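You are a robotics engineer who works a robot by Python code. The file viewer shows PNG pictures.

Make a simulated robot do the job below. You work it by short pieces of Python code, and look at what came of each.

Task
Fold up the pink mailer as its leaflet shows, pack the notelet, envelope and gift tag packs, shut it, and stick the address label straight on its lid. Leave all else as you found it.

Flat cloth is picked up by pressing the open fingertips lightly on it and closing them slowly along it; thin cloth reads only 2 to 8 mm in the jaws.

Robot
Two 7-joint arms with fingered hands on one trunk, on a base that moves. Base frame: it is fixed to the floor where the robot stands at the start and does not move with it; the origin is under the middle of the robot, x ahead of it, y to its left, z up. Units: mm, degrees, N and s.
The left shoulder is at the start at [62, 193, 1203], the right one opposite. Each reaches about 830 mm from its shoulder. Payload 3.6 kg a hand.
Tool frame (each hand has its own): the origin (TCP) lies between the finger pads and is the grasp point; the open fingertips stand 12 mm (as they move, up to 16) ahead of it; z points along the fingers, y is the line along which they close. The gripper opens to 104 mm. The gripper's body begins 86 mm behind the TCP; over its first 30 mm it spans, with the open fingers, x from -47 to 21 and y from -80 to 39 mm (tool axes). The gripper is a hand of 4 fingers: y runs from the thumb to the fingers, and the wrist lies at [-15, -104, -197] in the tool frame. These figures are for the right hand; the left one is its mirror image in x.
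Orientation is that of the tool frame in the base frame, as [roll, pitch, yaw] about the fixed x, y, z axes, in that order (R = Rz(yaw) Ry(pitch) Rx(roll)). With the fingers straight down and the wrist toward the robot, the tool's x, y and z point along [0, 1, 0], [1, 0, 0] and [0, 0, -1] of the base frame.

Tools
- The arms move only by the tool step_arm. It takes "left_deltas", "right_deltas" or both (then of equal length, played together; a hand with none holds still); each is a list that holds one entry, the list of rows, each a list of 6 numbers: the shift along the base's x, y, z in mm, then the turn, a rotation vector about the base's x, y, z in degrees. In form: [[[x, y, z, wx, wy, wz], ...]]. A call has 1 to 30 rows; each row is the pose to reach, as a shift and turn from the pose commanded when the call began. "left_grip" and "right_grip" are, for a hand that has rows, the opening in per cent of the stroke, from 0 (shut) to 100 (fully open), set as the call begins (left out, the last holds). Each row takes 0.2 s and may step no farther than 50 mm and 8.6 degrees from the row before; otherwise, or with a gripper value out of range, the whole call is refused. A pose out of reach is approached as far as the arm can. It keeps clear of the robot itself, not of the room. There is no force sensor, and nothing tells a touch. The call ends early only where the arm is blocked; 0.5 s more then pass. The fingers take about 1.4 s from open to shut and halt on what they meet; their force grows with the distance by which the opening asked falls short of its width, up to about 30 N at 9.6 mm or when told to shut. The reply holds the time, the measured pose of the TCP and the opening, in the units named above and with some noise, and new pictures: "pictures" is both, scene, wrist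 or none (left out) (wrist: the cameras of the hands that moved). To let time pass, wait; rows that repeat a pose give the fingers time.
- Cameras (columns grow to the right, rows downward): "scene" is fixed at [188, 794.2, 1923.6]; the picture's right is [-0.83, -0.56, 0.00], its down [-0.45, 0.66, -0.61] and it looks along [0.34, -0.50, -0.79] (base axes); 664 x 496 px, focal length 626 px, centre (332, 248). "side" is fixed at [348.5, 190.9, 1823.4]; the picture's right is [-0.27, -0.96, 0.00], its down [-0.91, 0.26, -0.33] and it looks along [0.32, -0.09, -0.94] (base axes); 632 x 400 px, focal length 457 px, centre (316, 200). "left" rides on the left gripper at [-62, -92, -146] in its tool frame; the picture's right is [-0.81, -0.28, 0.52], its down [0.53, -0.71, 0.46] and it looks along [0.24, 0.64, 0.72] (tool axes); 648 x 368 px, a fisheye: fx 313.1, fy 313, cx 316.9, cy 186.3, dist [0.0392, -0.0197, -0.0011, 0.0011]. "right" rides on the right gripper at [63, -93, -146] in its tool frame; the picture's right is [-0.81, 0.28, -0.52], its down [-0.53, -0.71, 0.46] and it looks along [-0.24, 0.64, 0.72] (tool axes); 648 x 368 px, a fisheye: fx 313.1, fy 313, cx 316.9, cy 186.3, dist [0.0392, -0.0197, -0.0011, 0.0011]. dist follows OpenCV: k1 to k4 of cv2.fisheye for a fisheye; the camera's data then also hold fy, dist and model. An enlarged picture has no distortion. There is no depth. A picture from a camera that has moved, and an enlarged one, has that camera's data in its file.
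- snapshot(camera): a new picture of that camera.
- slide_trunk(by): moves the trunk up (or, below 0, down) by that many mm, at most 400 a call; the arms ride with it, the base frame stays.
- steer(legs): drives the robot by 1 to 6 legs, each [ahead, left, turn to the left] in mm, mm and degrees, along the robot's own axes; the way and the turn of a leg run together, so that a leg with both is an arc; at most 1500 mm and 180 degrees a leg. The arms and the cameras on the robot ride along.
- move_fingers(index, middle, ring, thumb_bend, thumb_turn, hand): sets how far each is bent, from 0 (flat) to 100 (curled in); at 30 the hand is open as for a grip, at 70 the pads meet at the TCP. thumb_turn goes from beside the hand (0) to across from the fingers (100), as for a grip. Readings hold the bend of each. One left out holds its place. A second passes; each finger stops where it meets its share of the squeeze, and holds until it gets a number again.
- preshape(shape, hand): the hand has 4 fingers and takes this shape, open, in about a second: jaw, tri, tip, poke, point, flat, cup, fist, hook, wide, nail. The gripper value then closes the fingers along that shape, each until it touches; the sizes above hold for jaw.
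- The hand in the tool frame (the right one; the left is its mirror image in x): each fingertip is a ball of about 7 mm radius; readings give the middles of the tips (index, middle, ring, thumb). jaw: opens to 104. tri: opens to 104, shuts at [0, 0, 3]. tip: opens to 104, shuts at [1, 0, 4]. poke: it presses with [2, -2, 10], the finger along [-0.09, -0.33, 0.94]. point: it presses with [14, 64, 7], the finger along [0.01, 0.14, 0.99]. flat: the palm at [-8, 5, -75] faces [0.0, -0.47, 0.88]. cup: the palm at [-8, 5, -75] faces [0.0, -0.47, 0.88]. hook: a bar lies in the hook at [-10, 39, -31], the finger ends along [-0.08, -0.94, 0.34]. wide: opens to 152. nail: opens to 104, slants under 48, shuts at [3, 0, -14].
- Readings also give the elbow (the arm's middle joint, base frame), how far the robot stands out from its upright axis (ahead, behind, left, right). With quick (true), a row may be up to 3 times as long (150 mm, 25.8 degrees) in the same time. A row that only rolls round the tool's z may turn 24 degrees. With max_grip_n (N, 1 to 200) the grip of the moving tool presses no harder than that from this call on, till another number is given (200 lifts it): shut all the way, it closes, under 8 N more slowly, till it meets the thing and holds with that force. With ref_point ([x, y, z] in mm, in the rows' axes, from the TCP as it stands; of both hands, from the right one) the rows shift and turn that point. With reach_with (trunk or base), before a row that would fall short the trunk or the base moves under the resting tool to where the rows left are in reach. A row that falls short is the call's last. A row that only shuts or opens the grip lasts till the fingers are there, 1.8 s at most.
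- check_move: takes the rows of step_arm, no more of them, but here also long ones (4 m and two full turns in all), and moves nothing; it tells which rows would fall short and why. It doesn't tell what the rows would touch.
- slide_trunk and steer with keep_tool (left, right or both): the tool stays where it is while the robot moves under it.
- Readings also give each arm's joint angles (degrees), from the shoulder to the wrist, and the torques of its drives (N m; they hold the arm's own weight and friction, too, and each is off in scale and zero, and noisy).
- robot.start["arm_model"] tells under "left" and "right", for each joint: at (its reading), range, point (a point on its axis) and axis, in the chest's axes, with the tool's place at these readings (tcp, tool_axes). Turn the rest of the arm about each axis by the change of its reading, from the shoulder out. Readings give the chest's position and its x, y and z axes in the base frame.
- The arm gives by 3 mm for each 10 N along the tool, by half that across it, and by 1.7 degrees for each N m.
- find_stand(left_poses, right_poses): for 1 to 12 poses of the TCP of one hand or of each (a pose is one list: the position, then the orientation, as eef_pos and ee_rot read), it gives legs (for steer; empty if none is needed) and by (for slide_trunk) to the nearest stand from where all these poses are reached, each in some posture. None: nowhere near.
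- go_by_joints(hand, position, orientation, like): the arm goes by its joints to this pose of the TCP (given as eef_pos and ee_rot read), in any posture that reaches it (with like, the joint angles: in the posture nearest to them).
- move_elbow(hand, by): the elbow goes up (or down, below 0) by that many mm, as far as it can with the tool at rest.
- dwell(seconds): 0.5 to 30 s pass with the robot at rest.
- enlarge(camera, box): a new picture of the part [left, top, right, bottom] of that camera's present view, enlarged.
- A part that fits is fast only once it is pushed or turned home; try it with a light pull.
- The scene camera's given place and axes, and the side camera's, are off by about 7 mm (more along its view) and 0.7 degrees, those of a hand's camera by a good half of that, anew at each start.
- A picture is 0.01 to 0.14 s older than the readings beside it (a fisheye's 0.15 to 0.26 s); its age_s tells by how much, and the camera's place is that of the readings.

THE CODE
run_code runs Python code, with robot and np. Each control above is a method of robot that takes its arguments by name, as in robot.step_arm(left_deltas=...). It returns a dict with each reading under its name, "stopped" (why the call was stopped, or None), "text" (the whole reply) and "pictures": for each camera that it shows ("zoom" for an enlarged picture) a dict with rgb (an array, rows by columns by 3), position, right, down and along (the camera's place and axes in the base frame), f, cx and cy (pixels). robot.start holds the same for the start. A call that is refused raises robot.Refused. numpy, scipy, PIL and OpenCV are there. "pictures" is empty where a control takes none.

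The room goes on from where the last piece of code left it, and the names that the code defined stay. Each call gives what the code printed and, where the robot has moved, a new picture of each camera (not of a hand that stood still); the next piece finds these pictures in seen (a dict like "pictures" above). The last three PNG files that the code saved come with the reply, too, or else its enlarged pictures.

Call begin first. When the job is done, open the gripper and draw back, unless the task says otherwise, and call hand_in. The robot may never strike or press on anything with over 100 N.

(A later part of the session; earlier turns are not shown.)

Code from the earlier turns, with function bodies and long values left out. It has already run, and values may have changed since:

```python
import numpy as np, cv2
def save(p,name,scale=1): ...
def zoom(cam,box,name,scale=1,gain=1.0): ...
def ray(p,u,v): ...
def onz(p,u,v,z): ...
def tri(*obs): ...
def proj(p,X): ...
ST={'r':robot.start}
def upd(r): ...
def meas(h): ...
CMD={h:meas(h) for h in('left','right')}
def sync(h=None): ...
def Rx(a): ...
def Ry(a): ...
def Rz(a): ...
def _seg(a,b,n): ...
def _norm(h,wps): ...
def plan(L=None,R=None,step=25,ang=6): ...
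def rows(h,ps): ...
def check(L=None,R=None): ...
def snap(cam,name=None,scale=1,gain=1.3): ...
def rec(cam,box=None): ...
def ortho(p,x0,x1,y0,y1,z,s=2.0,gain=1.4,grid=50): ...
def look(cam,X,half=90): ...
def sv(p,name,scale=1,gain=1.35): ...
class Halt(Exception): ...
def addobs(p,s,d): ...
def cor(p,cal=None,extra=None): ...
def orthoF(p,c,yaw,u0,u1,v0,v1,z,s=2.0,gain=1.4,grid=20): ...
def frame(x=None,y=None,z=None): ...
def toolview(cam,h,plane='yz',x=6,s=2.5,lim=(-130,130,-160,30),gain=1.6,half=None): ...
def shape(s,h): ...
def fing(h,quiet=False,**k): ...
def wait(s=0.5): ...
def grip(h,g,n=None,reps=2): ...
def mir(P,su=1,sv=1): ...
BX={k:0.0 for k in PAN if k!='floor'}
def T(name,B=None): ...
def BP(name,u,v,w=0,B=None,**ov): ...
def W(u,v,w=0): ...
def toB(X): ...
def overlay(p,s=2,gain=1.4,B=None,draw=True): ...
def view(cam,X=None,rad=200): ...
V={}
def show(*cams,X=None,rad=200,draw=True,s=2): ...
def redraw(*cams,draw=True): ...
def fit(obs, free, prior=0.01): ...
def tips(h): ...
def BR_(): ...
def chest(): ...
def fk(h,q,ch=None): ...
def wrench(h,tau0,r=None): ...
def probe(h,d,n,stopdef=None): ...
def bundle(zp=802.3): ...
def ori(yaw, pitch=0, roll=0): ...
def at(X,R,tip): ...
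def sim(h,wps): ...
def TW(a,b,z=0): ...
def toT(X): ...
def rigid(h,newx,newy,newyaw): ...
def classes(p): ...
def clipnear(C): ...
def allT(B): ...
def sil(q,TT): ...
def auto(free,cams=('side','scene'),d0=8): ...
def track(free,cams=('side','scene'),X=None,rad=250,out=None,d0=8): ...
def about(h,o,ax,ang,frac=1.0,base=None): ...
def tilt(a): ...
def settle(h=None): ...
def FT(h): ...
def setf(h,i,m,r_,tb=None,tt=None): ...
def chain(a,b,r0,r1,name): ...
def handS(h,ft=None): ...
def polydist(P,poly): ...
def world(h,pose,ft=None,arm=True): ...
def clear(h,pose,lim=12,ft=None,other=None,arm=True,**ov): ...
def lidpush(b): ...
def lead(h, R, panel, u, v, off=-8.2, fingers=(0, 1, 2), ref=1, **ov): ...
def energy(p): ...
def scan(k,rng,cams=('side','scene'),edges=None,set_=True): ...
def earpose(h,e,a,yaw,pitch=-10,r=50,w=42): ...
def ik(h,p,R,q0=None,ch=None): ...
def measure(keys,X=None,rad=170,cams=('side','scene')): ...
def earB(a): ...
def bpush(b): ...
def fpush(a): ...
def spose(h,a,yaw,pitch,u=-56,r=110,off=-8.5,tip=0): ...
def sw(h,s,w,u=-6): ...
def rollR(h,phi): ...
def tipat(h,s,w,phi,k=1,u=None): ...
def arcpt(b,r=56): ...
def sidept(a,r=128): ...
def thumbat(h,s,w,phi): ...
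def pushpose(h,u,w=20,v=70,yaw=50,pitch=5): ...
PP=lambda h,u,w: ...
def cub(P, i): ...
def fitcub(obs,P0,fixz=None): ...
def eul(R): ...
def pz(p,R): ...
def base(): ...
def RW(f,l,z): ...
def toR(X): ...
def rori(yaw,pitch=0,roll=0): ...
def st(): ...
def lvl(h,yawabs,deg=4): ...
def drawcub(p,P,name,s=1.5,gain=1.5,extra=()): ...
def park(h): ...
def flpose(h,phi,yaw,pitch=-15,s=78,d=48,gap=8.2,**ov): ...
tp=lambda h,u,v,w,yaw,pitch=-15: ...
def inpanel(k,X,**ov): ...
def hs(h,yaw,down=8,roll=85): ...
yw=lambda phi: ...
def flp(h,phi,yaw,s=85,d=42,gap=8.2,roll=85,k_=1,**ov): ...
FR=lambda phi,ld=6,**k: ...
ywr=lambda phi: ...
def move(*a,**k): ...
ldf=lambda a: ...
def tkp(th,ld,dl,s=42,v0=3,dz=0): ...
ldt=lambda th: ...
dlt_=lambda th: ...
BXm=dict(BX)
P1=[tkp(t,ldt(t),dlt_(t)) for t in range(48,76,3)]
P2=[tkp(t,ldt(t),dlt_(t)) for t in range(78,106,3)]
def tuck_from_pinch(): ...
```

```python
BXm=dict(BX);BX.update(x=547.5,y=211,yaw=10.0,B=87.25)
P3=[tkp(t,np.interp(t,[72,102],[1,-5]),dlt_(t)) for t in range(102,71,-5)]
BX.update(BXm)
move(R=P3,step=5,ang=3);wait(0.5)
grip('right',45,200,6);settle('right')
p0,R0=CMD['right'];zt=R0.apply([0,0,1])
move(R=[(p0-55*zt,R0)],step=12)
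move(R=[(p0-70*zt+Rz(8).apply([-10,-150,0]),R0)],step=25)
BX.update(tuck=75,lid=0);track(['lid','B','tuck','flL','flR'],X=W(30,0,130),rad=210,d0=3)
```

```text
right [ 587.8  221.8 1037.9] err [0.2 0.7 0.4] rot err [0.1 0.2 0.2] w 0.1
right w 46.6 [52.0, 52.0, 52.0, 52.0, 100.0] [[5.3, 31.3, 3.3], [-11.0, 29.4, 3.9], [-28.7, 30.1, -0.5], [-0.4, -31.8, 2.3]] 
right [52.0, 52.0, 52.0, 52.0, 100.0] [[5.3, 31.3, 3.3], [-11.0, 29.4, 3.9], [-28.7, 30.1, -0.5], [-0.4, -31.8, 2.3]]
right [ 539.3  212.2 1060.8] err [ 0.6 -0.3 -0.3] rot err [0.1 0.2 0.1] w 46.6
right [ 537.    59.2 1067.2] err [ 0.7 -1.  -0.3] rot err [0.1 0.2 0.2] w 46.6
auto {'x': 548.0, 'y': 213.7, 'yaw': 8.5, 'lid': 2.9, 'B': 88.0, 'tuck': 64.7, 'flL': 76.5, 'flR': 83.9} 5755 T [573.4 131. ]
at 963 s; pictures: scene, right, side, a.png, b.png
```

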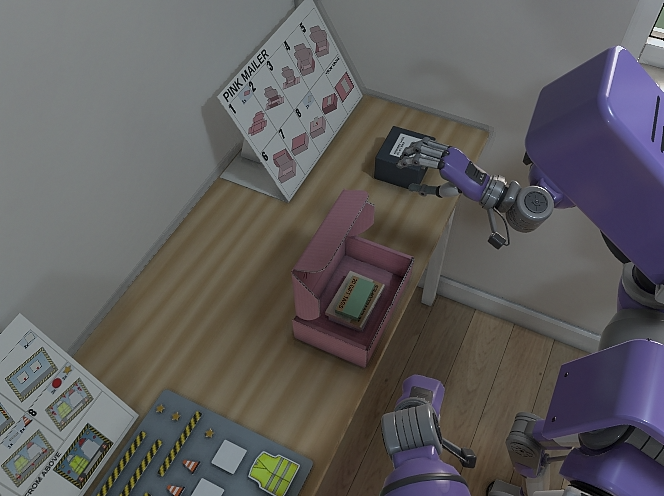

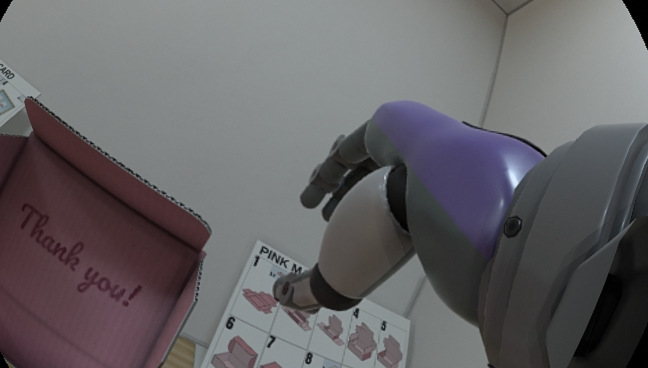

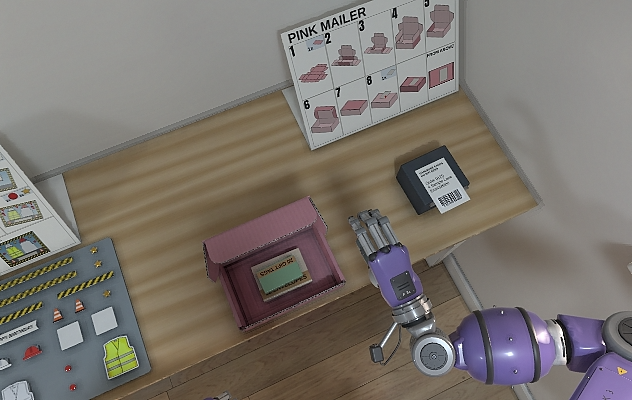

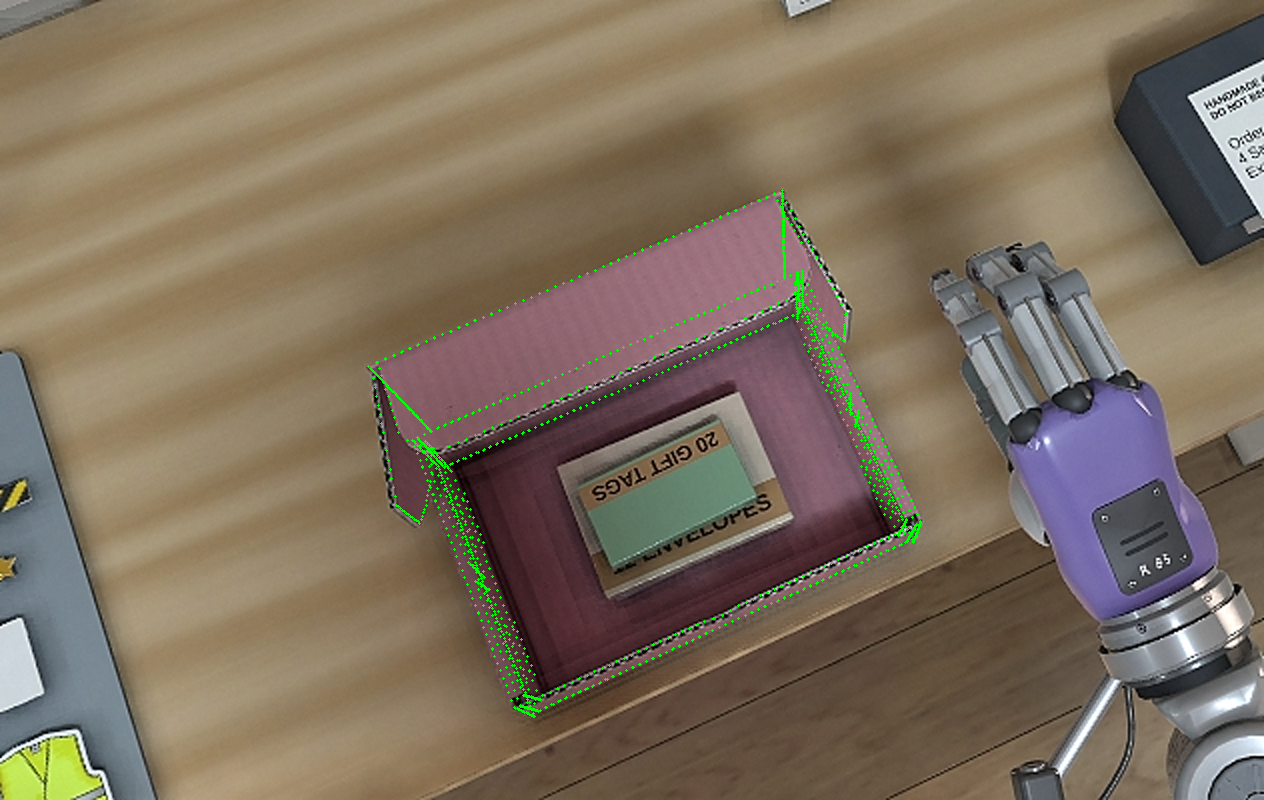

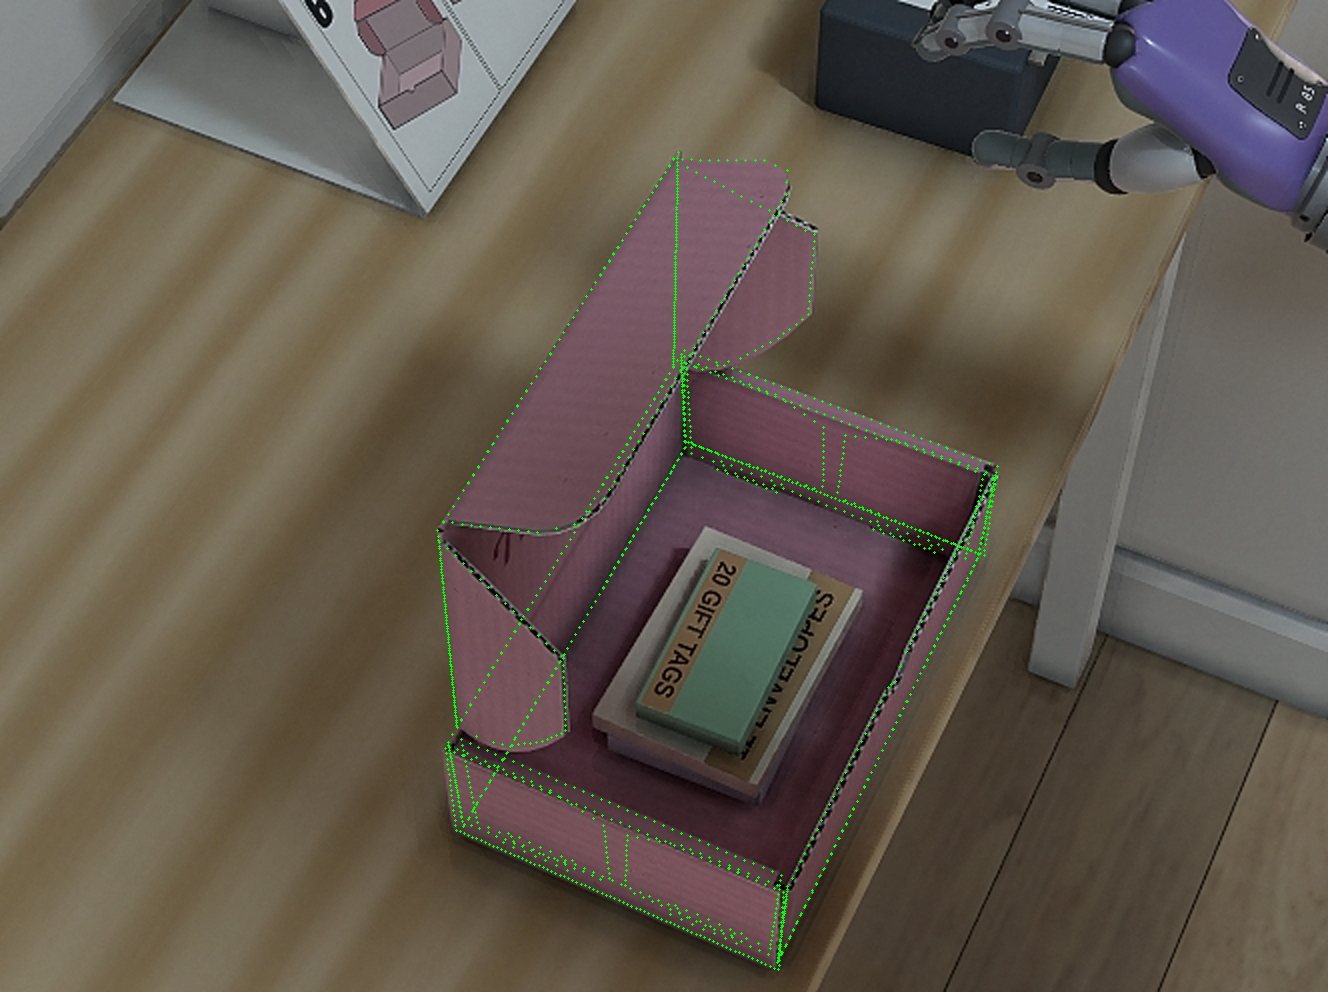

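```python
fing('left',quiet=True,index=11,middle=10,ring=12,thumb_bend=0,thumb_turn=0);setf('right',11,10,12,0,0);settle('left')
yw2=lambda phi: np.interp(phi,[50,90,130],[55,40,18])
F2=lambda h,phi,**k: flp(h,phi,yw2(phi),s=80,d=42,roll=80,**k)
def pre(h):
    sg=1 if h=='left' else -1
    return [at(W(-30,sg*190,190),hs(h,50,15,40),FT(h)[1]),F2(h,62,gap=30),F2(h,68,gap=10)]
for h in('left','right'):
    o='left' if h=='right' else 'right'
    for w in pre(h): clear(h,w,lim=20)
    for a in(90,110,128): print(a,end=' ');clear(h,F2(h,a),lim=14,other=F2(o,a),flL=a,flR=a)
    sim(h,pre(h)+[F2(h,a) for a in(90,128)])
r=check(L=pre('left')+[F2('left',a) for a in(90,128)],R=pre('right')+[F2('right',a) for a in(90,128)])
```

```text
right [10.0, 10.0, 12.0, 0.0, 2.0] [[9.1, 83.3, -11.9], [-10.6, 92.0, -6.7], [-30.3, 84.0, -11.3], [106.3, -46.7, -91.0]]
left [10.0, 10.0, 12.0, 0.0, 3.0] [[-8.2, 85.3, -12.2], [10.6, 91.7, -8.0], [30.4, 83.8, -11.1], [-106.9, -46.9, -90.3]]
free
free
flL:index3 8 | flL:middle3 8 | flL:ring3 15 | flL:index2 18
90 flL:middle3 0 | flL:index3 0 | flL:ring3 8 | flL:index2 12 | flL:middle2 14
110 flL:middle3 0 | flL:index3 1 | flL:ring3 9
128 flL:middle3 0 | flL:index3 2 | flL:ring3 10
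[ 38.  79. -35. 121. 121. -26. -15.] 0.0 elbow [  54.3  698.  1145.4] wrist [ 312.   583.5 1079.9]
[ 47.  53. -39.  96. 136. -38.  -4.] 0.0 elbow [ 121.1  642.4 1036.4] wrist [398.7 574.1 990.9]
[ 45.  54. -41. 102. 133. -30.  -1.] 0.0 elbow [ 114.2  643.9 1036.1] wrist [382.1 544.1 990.7]
[ 49.  57. -53. 112. 129.  -9.   5.] 0.0 elbow [ 114.8  652.7 1049.4] wrist [352.  497.5 990.6]
[ 55.  48. -69. 122. 150.  35. -19.] 0.0 elbow [ 152.6  621.1 1022.1] wrist [315.3 383.6 990.7]
free
free
flR:middle3 13 | flR:index3 14
90 flR:middle3 0 | flR:index3 1 | flR:ring3 9 | flR:index2 12
110 flR:middle3 -0 | flR:index3 2 | flR:ring3 10
128 flR:middle3 0 | flR:index3 3 | flR:ring3 11
[ 66.  91. -68. 106. -18.  39. 125.] 0.0 elbow [ 183.9 -294.3 1206.7] wrist [ 430.6 -210.1 1080.8]
[ 69.  68. -71.  82.  -6.  51. 148.] 0.0 elbow [ 262.4 -249.  1120.5] wrist [ 511.  -176.   991.2]
[ 65.  70. -70.  91.  -3.  42. 145.] 0.0 elbow [ 250.9 -256.3 1123.7] wrist [ 486.2 -152.2  991. ]
[ 56.  73. -64. 104.   6.  26. 136.] 0.0 elbow [ 232.  -264.4 1121.8] wrist [ 443.6 -116.4  990.9]
[ 26.  56. -32. 122.  -9. -12. 138.] 0.0 elbow [ 183.3 -232.1 1029.2] wrist [374.7 -18.2 991. ]
every row is in reach
left fingertips at the last pose, as now bent (base frame): [[569.0, 303.0, 973.0], [575.0, 306.0, 953.0], [564.0, 309.0, 935.0], [427.0, 292.0, 1087.0]]
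right fingertips at the last pose, as now bent (base frame): [[592.0, 133.0, 974.0], [600.0, 132.0, 953.0], [591.0, 126.0, 936.0], [455.0, 102.0, 1087.0]]
at 969 s; pictures: scene, right, left, side
```

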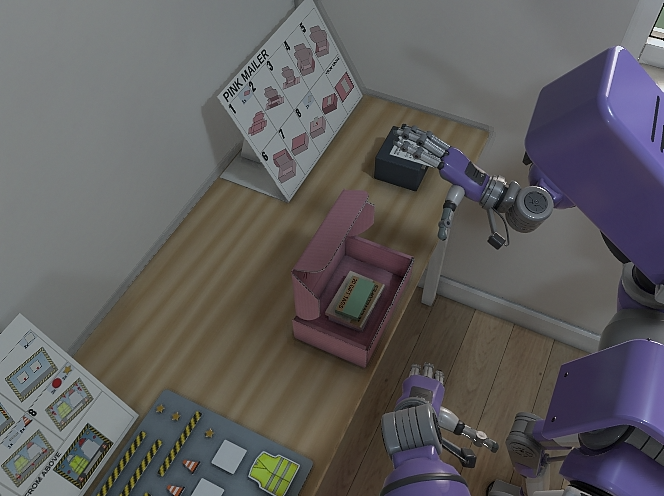

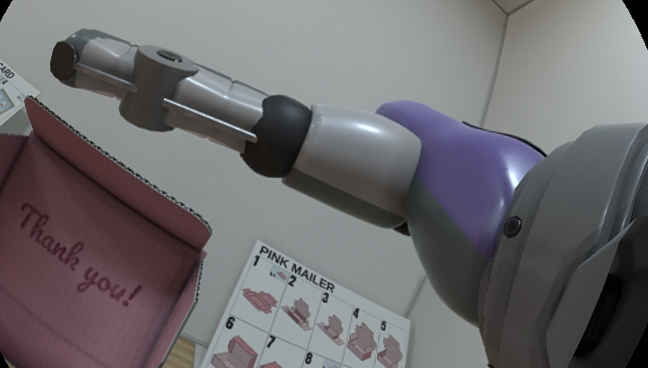

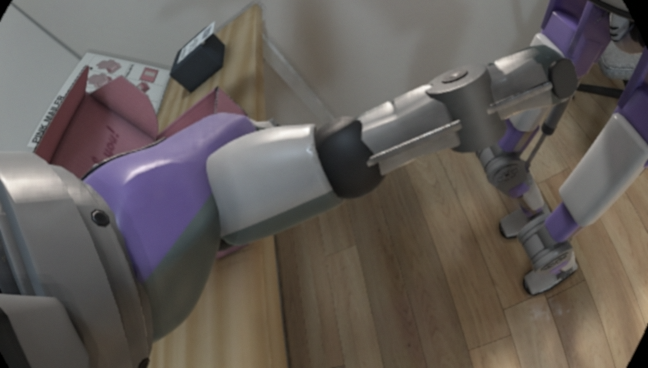

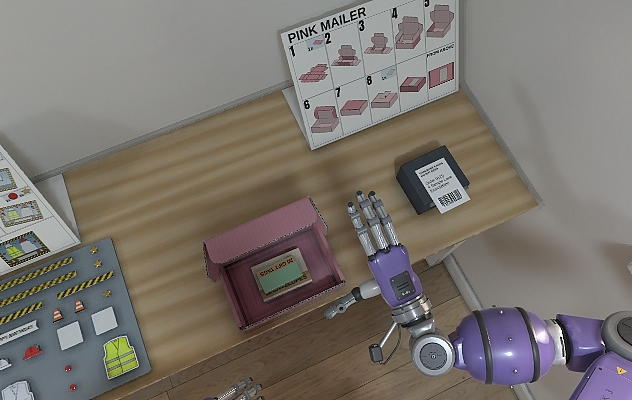

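```python
VR=[(W(-40,-230,200),ori(15,-25)),(W(-50,-260,160),ori(45,-15))]
for w in VR: clear('right',w,lim=30)
sim('right',VR+pre('right'))
move(R=VR,step=25,ang=6);print(ST['r']['right_joint angles'],ST['r']['right_elbow'])
move(L=pre('left'),R=pre('right'),step=20,ang=5);st();print(ST['r']['right_joint angles'],ST['r']['left_joint angles'])
r=check(L=[F2('left',a) for a in(90,110,128)],R=[F2('right',a) for a in(90,110,128)])
```

```text
free
free
[ 66.  92. -60. 131.  23. -27.  66.] 0.0 elbow [ 181.7 -294.9 1214.6] wrist [ 385.1 -104.5 1136.1]
[ 74.  88. -65. 107. -58.  33. 131.] 0.0 elbow [ 200.2 -289.9 1198.1] wrist [ 458.7 -182.  1125. ]
[ 69.  91. -71. 106. -18.  39. 125.] 0.0 elbow [ 183.7 -294.3 1206.4] wrist [ 430.7 -210.1 1080.8]
[ 70.  68. -73.  82.  -4.  51. 147.] 0.0 elbow [ 263.9 -249.1 1123.2] wrist [ 511.  -176.   991.2]
[ 67.  71. -72.  91.  -2.  42. 144.] 0.0 elbow [ 252.4 -256.4 1126.3] wrist [ 486.2 -152.2  991. ]
right [537.  -50.8 963.3] err [0.  0.1 1.8] rot err [ 0.1 -0.1 -0.2] w 165.7
[63.0, 87.5, -53.7, 107.3, 121.1, -32.9, -48.7] [200.6, -290.1, 1195.1]
left [477.3 344.  961.1] err [-0.8 -0.2 -0.2] rot err [-0.2  0.1  0. ] w 165.8
right [519.5  67.2 962.7] err [0.  0.1 1.1] rot err [-0.1  0.1  0. ] w 165.7
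base T [ 54. 184.] [26.9, 190.1, 8.8] chest [  43.    3. 1222.] pitch 24.0 out [567.0, 260.0, 513.0, 540.0] travel [-444.0, 93.0] 
   left tcp T [523. 270. 961.] elbow T [ 211.  619. 1039.]
   right tcp T [524. -10. 963.] elbow T [ 193. -286. 1098.]
[48.8, 67.1, -47.0, 91.4, 161.7, -43.5, -23.4] [45.8, 54.4, -42.3, 102.6, 134.6, -29.1, -1.9]
every row is in reach
left fingertips at the last pose, as now bent (base frame): [[569.0, 303.0, 973.0], [575.0, 306.0, 953.0], [564.0, 309.0, 935.0], [427.0, 292.0, 1087.0]]
right fingertips at the last pose, as now bent (base frame): [[592.0, 133.0, 974.0], [600.0, 132.0, 953.0], [591.0, 126.0, 936.0], [454.0, 102.0, 1088.0]]
at 977 s; pictures: scene, right, left, side
```

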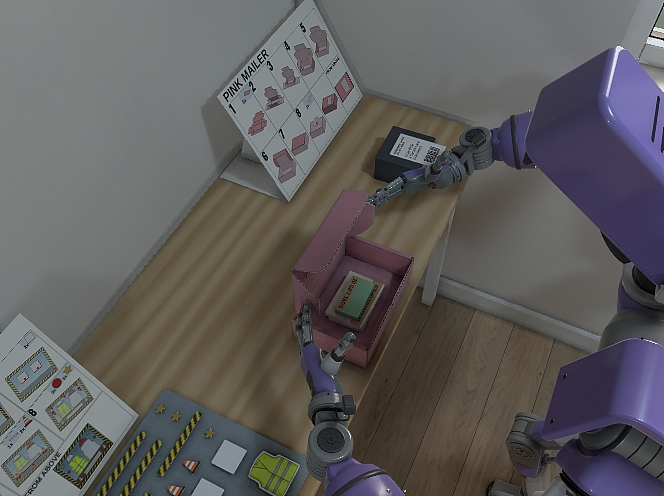

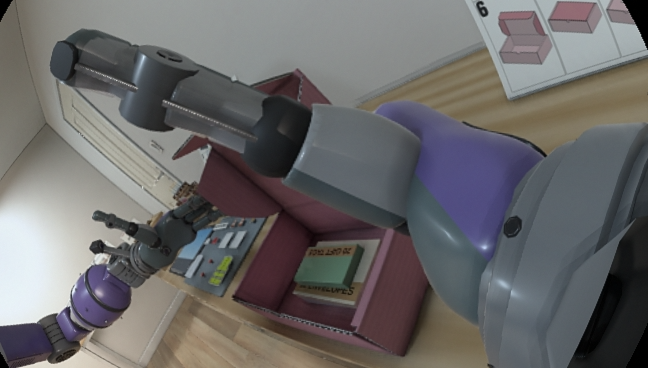

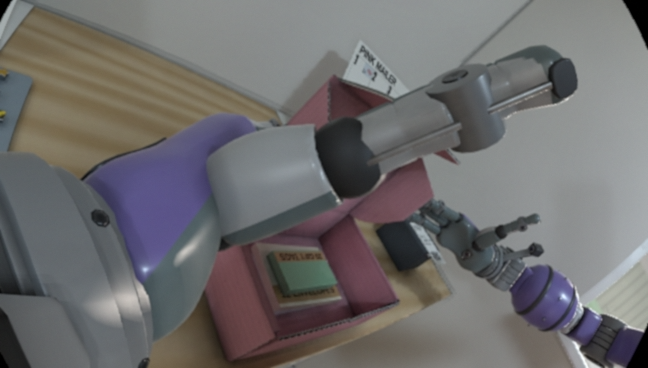

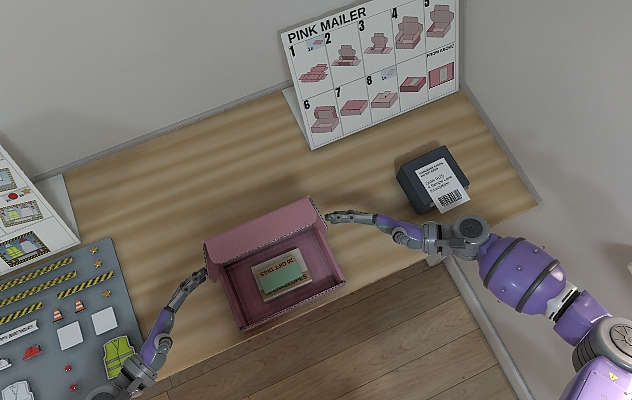

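```python
upd(robot.move_elbow(hand='right',by=-70));print(ST['r']['right_joint angles'],ST['r']['right_elbow'])
A=list(range(74,127,4))
move(L=[F2('left',a,lid=3.5) for a in A],R=[F2('right',a,lid=3.5) for a in A],step=5,ang=3);wait(0.5)
BX.update(flL=122,flR=122);track(['lid','flL','flR'],X=W(30,0,130),rad=210,d0=4)
for h,k,sg in(('left','flL',1),('right','flR',-1)): print([(inpanel(k,t)-[147.5,sg*107,0]).round(0) for t in tips(h)[:3]])
```

```text
[32.0, 53.0, -15.1, 91.4, 132.5, -53.1, -3.6] [207.4, -220.4, 1024.9]
left [494. 258. 961.] err [ 0.2 -0.4  0.1] rot err [ 0.3 -0.1  0.3] w 165.5
right [507.9 153.1 962.6] err [-0.9 -0.7  1.5] rot err [-0. -0. -0.] w 165.3
auto {'x': 569.1, 'y': 208.2, 'yaw': 9.0, 'lid': 3.7, 'flL': 128.6, 'flR': 87.6} 4759 T [593.5 122.5]
[array([102.,  58., -30.]), array([ 83.,  46., -28.]), array([ 64.,  56., -38.])]
[array([103., -66.,  31.]), array([ 83., -60.,  29.]), array([ 64., -70.,  23.])]
at 987 s; pictures: scene, right, left, side, a.png, b.png
```

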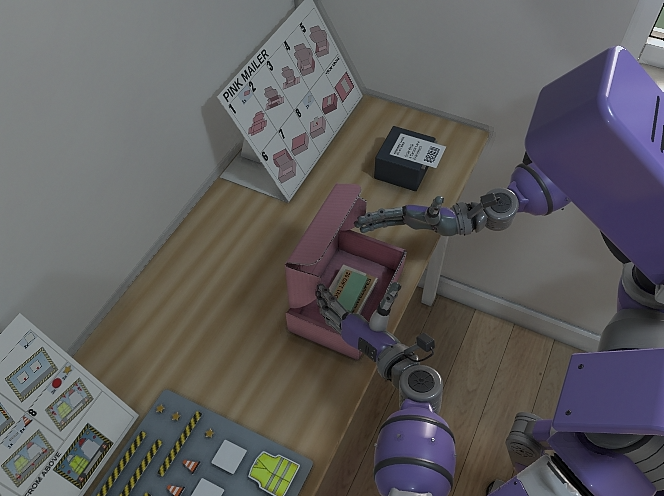

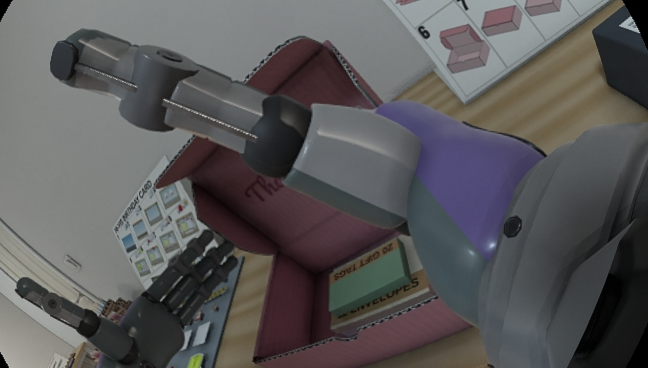

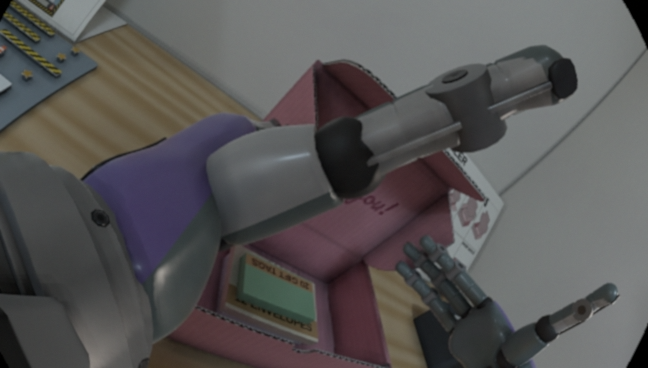

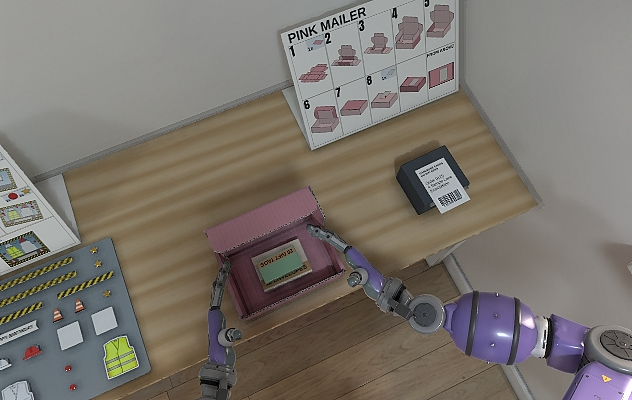

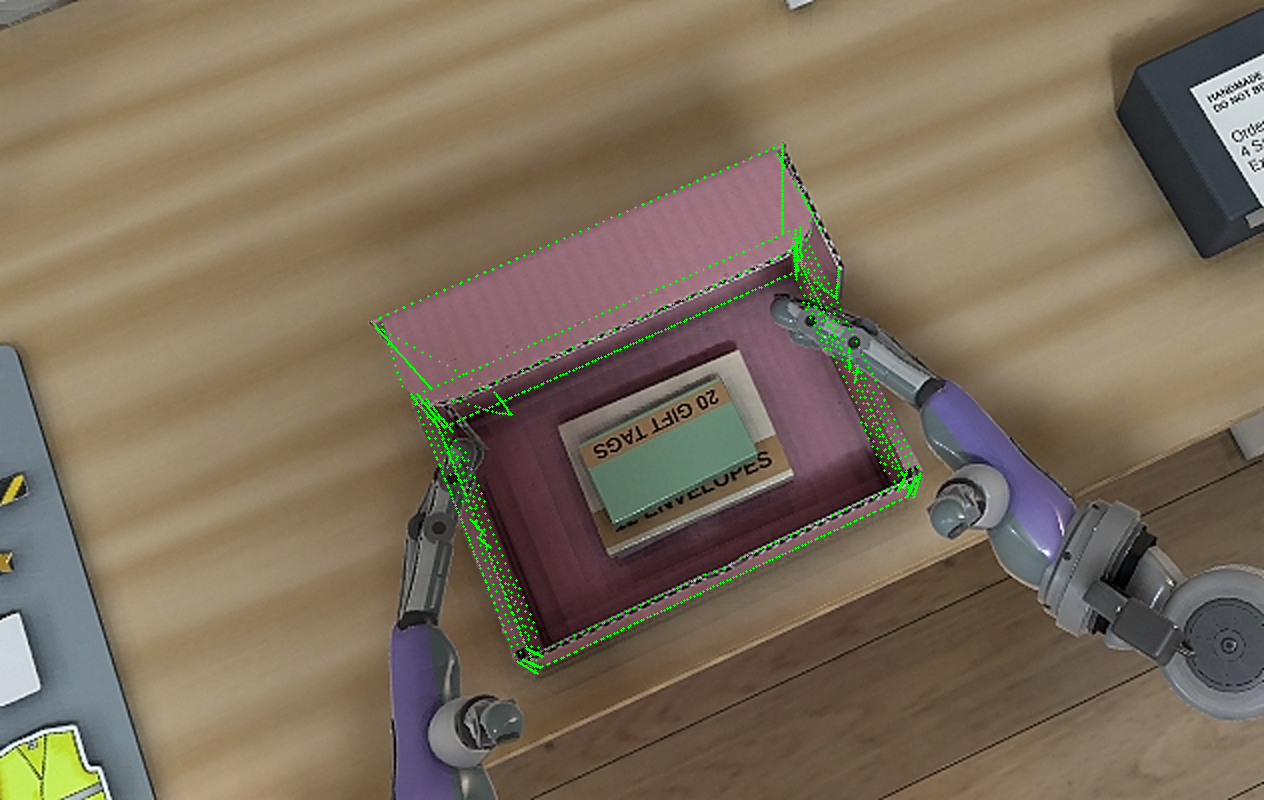

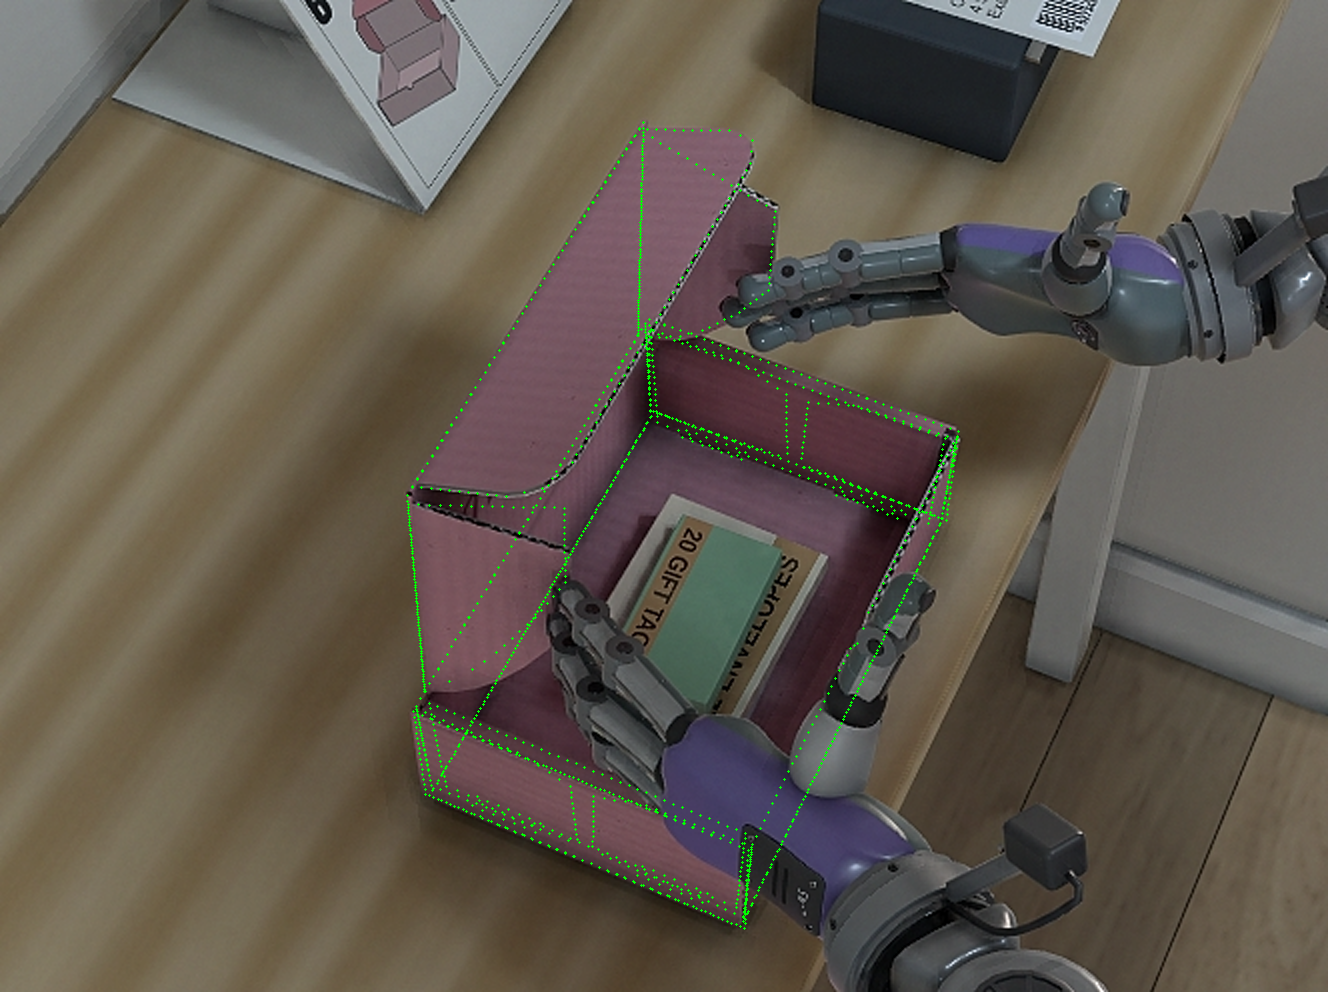

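```python
pl,Rl=CMD['left'];pr,Rr=CMD['right'];U=BR_().apply([1,0,0]);Vv=BR_().apply([0,1,0])
move(L=[(pl+25*Vv-4*U,Rl),(pl+70*Vv-25*U,Rl)],R=[(pr-25*U,Rr),(pr-45*U-70*Vv,Rr)],step=8);wait(0.5)
BX.update(flL=85,flR=87);track(['lid','flL','flR','tuck'],X=W(30,0,130),rad=210,d0=3)
```

```text
left [458.2 323.7 962.5] err [0.1 0.1 1.6] rot err [ 0.2 -0.   0.1] w 165.7
right [474.4  77.  962.4] err [-1.  -0.6  1.3] rot err [-0.1  0.   0.2] w 165.3
auto {'x': 569.5, 'y': 207.0, 'yaw': 9.2, 'lid': 3.0, 'flL': 85.0, 'flR': 87.9, 'tuck': 65.2} 5775 T [593.7 121.3]
at 991 s; pictures: scene, right, left, side, a.png, b.png
```

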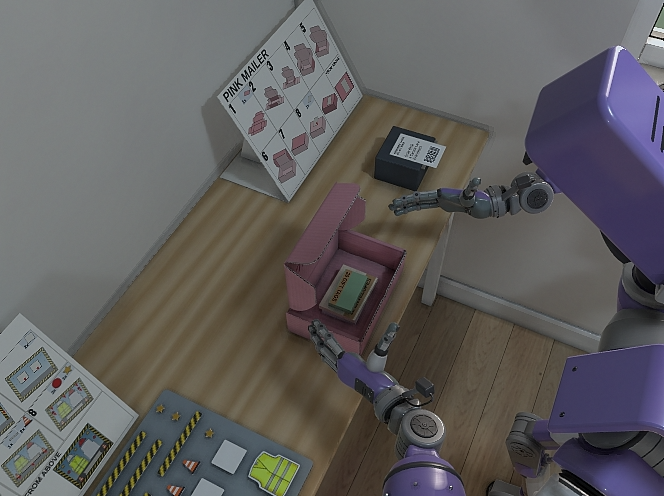

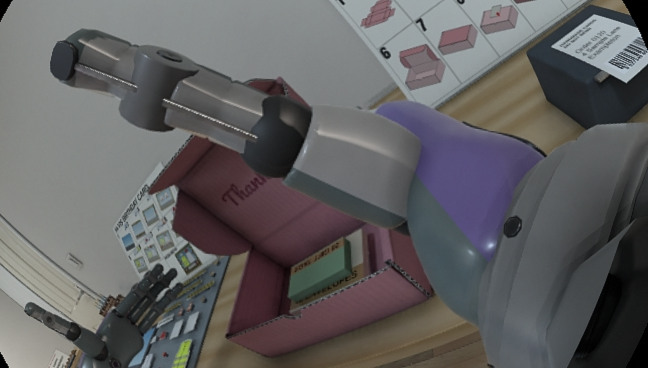

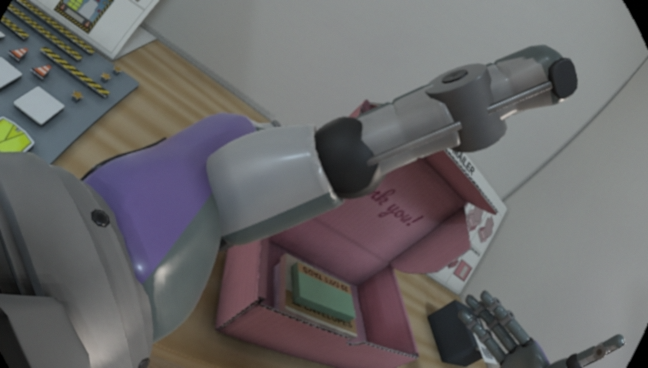

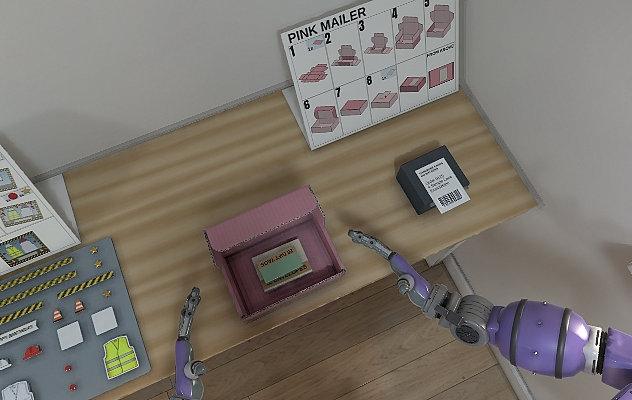

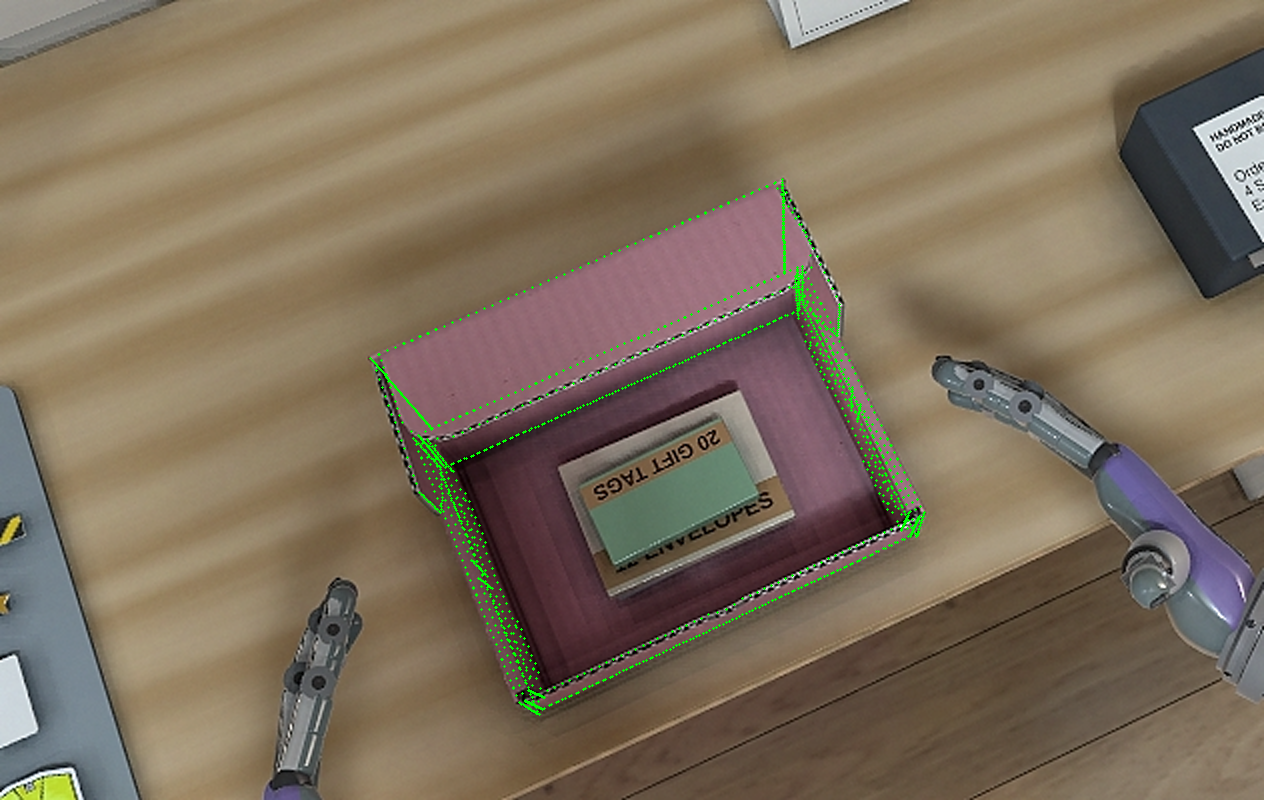

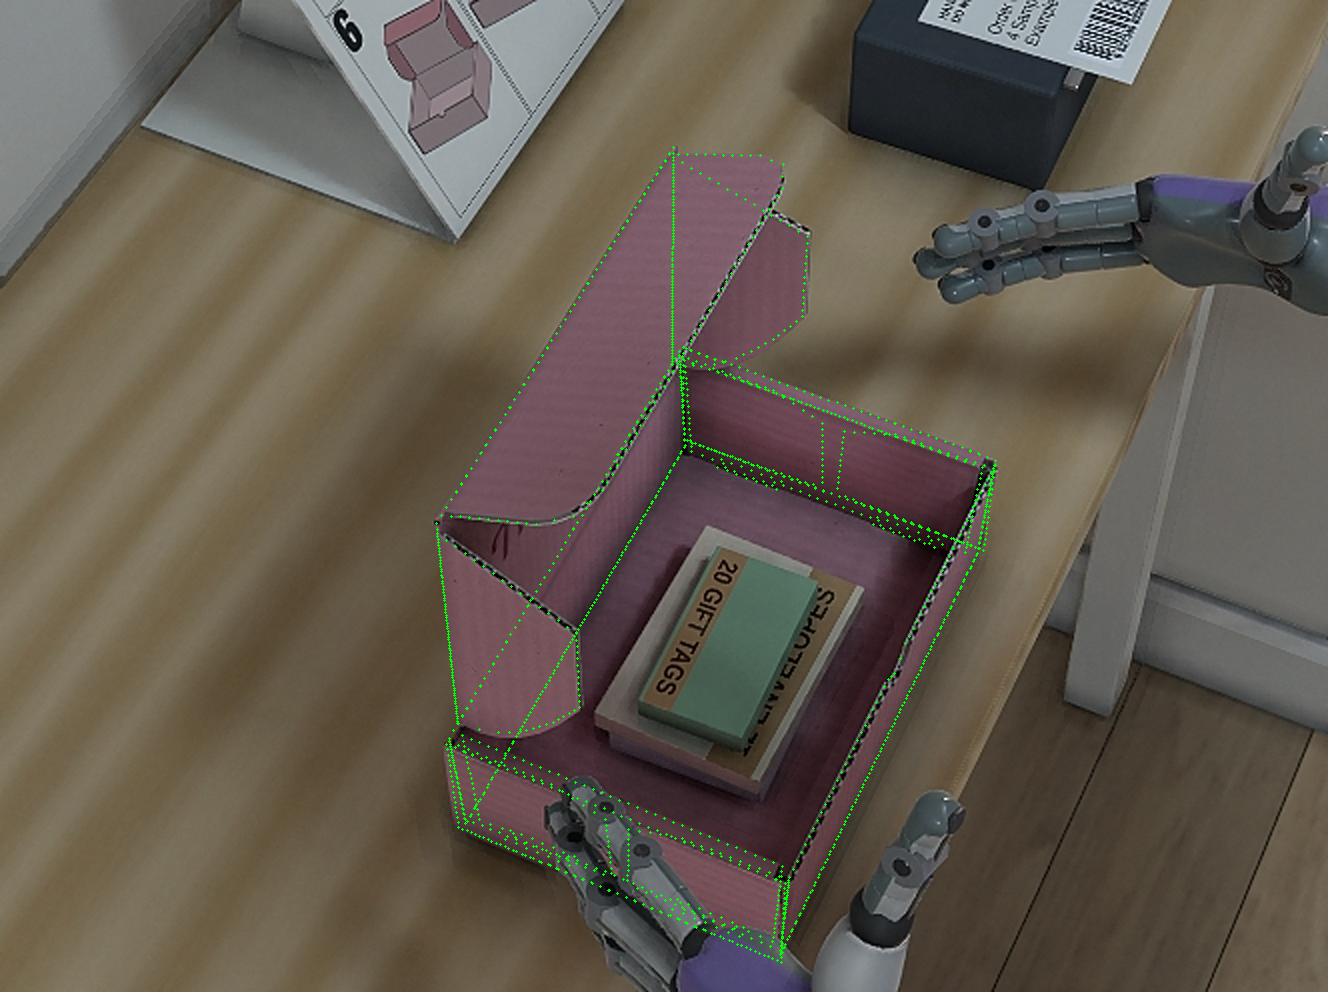

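```python
move(L=[(W(-90,260,170),hs('left',50,15,40))],R=[(W(-100,-240,180),hs('right',45,15,40)),(W(-60,-230,200),ori(35,-10))],step=20,ang=6)
shape('jaw','right');grip('right',90,200,4);settle('right')
def closep(t,th,r=33,v0=6,pitch=None,gap=9.0,lift=0):
    ld=t+(90-BX['B']);ft=FT('right');th_t=ft[3];fi=(ft[0]+ft[1])/2
    X=BP('tuck',296.5+r,v0,-gap,lid=ld,tuck=th)
    if pitch is None:
        def f(p):
            pos,R=at(X,ori(0,p),th_t);return inpanel('lid',pos+R.apply(fi),lid=ld)[2]+9.5+lift
        from scipy.optimize import brentq
        pitch=brentq(f,-40,85)
    return at(X,ori(0,pitch),th_t),pitch
SCH=[(0,65),(10,70),(20,77),(30,85),(40,94),(50,101),(58,105),(66,105),(73,103)]
def cp(t,**k):
    th=float(np.interp(t,*zip(*SCH)));p=closep(t,th,**k)[1];return closep(t,th,pitch=min(p,36),**k)[0],th,p
for t,_ in SCH:
    w,th,p=cp(t);print(t,th,'pitch %.0f'%p,'finger s',(inpanel('lid',w[0]+w[1].apply(FT('right')[1]),lid=t+2)-[147.5,0,0]).round(0),'tip',toB(BP('tuck',362,0,0,lid=t+2,tuck=th)).round(0),end=' ');clear('right',w,lim=8,lid=t+2,tuck=th)
fw=base()[1].apply([1,0,0])
for d in(50,80):
    print(d);sim('right',[(cp(t)[0][0]-d*fw,cp(t)[0][1]) for t in(0,30,50,73)])
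```

```text
left [439.7 447.7 974.3] err [ 0.6 -1.6  2.8] rot err [-0.1  0.1  0.3] w 165.8
right [ 548.7  -31.3 1001.7] err [ 1.7 -1.7  0.2] rot err [-0.2 -0.2  0.2] w 165.3
jaw [30.0, 30.0, 30.0, 35.0, 94.0] [[5.8, 57.7, 2.8], [-11.4, 59.6, 3.5], [-28.1, 59.6, 0.8], [5.1, -59.8, 0.4]] 97.9
right w 91.0 [35.0, 34.0, 34.0, 36.0, 98.0] [[5.4, 52.3, 3.5], [-11.0, 52.9, 3.9], [-27.8, 53.9, 1.1], [-0.5, -52.0, 2.6]] 
right [34.0, 34.0, 34.0, 35.0, 98.0] [[5.5, 54.9, 4.1], [-11.1, 54.3, 4.2], [-27.8, 53.9, 1.1], [-0.6, -55.3, 3.1]]
0 65.0 pitch 71 finger s [106.  -5. -62.] tip [ 19.   0. 248.] IK 10 tuck:thumb3 0
10 70.0 pitch 60 finger s [ 89.  -5. -47.] tip [-12.  -0. 230.] tuck:thumb3 0
20 77.0 pitch 48 finger s [ 74.  -5. -30.] tip [-37.   0. 204.] tuck:thumb3 0
30 85.0 pitch 37 finger s [ 60.  -4. -11.] tip [-55.  -0. 173.] tuck:thumb3 0 | lid:middle3 3 | lid:index3 4 | tuck:thumb2 4 | lid:ring3 6 | lid:thumb2 7
40 94.0 pitch 26 finger s [55. -5. -9.] tip [-64.  -0. 140.] tuck:thumb3 0 | lid:middle3 1 | tuck:thumb2 1 | lid:index3 1 | lid:thumb2 2 | lid:ring3 4 | lid:thumb3 7
50 101.0 pitch 16 finger s [51. -5. -9.] tip [-67.  -0. 110.] tuck:thumb2 -2 | lid:thumb2 -2 | tuck:thumb3 -1 | lid:middle3 1 | lid:index3 1 | lid:ring3 4 | lid:thumb3 6
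58 105.0 pitch 8 finger s [49. -5. -9.] tip [-67.  -0.  88.] lid:thumb2 -4 | tuck:thumb2 -4 | tuck:thumb3 -2 | lid:middle3 1 | lid:index3 1 | lid:ring3 4 | lid:thumb3 5
66 105.0 pitch 0 finger s [49. -4. -9.] tip [-68.  -0.  67.] lid:thumb2 -4 | tuck:thumb2 -4 | tuck:thumb3 -2 | lid:middle3 1 | lid:index3 1 | lid:ring3 4 | lid:thumb3 5
73 103.0 pitch -7 finger s [50. -5. -9.] tip [-69.   0.  50.] lid:thumb2 -3 | tuck:thumb2 -3 | tuck:thumb3 -2 | lid:middle3 1 | lid:index3 1 | F:thumb3 4 | lid:ring3 4 | lid:thumb3 6
50
[  98.    3.  -39.   49.   41. -111.   28.] 0.0 elbow [ 418.1   61.7 1149. ] wrist [ 650.2  211.9 1235.1]
[  84.   15.  -46.   82.   52. -115.   46.] 0.0 elbow [ 397.2   -7.2 1078.3] wrist [ 569.1  198.8 1187.2]
[  72.   24.  -49.  108.   37. -106.   54.] 0.0 elbow [ 361.2  -57.9 1032.8] wrist [ 470.8  182.9 1150.4]
[ 60.  32. -59. 124.   9. -92.  64.] 0.0 elbow [ 310.7 -103.7  998.4] wrist [ 375.   167.4 1077.2]
80
[  94.    8.  -43.   63.   47. -115.   36.] 0.0 elbow [ 415.9   33.2 1127.2] wrist [ 620.5  207.3 1235.1]
[  83.   20.  -50.   91.   57. -115.   53.] 0.0 elbow [ 393.8  -30.2 1076.5] wrist [ 539.5  194.2 1187.2]
[  73.   28.  -54.  115.   41. -106.   61.] 0.0 elbow [ 360.4  -77.1 1040.4] wrist [ 441.2  178.3 1150.4]
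[ 62.  35. -66. 130.   9. -95.  70.] 0.0 elbow [ 314.6 -117.1 1009.8] wrist [ 345.3  162.8 1077.2]
at 998 s; pictures: scene, right, left, side
```

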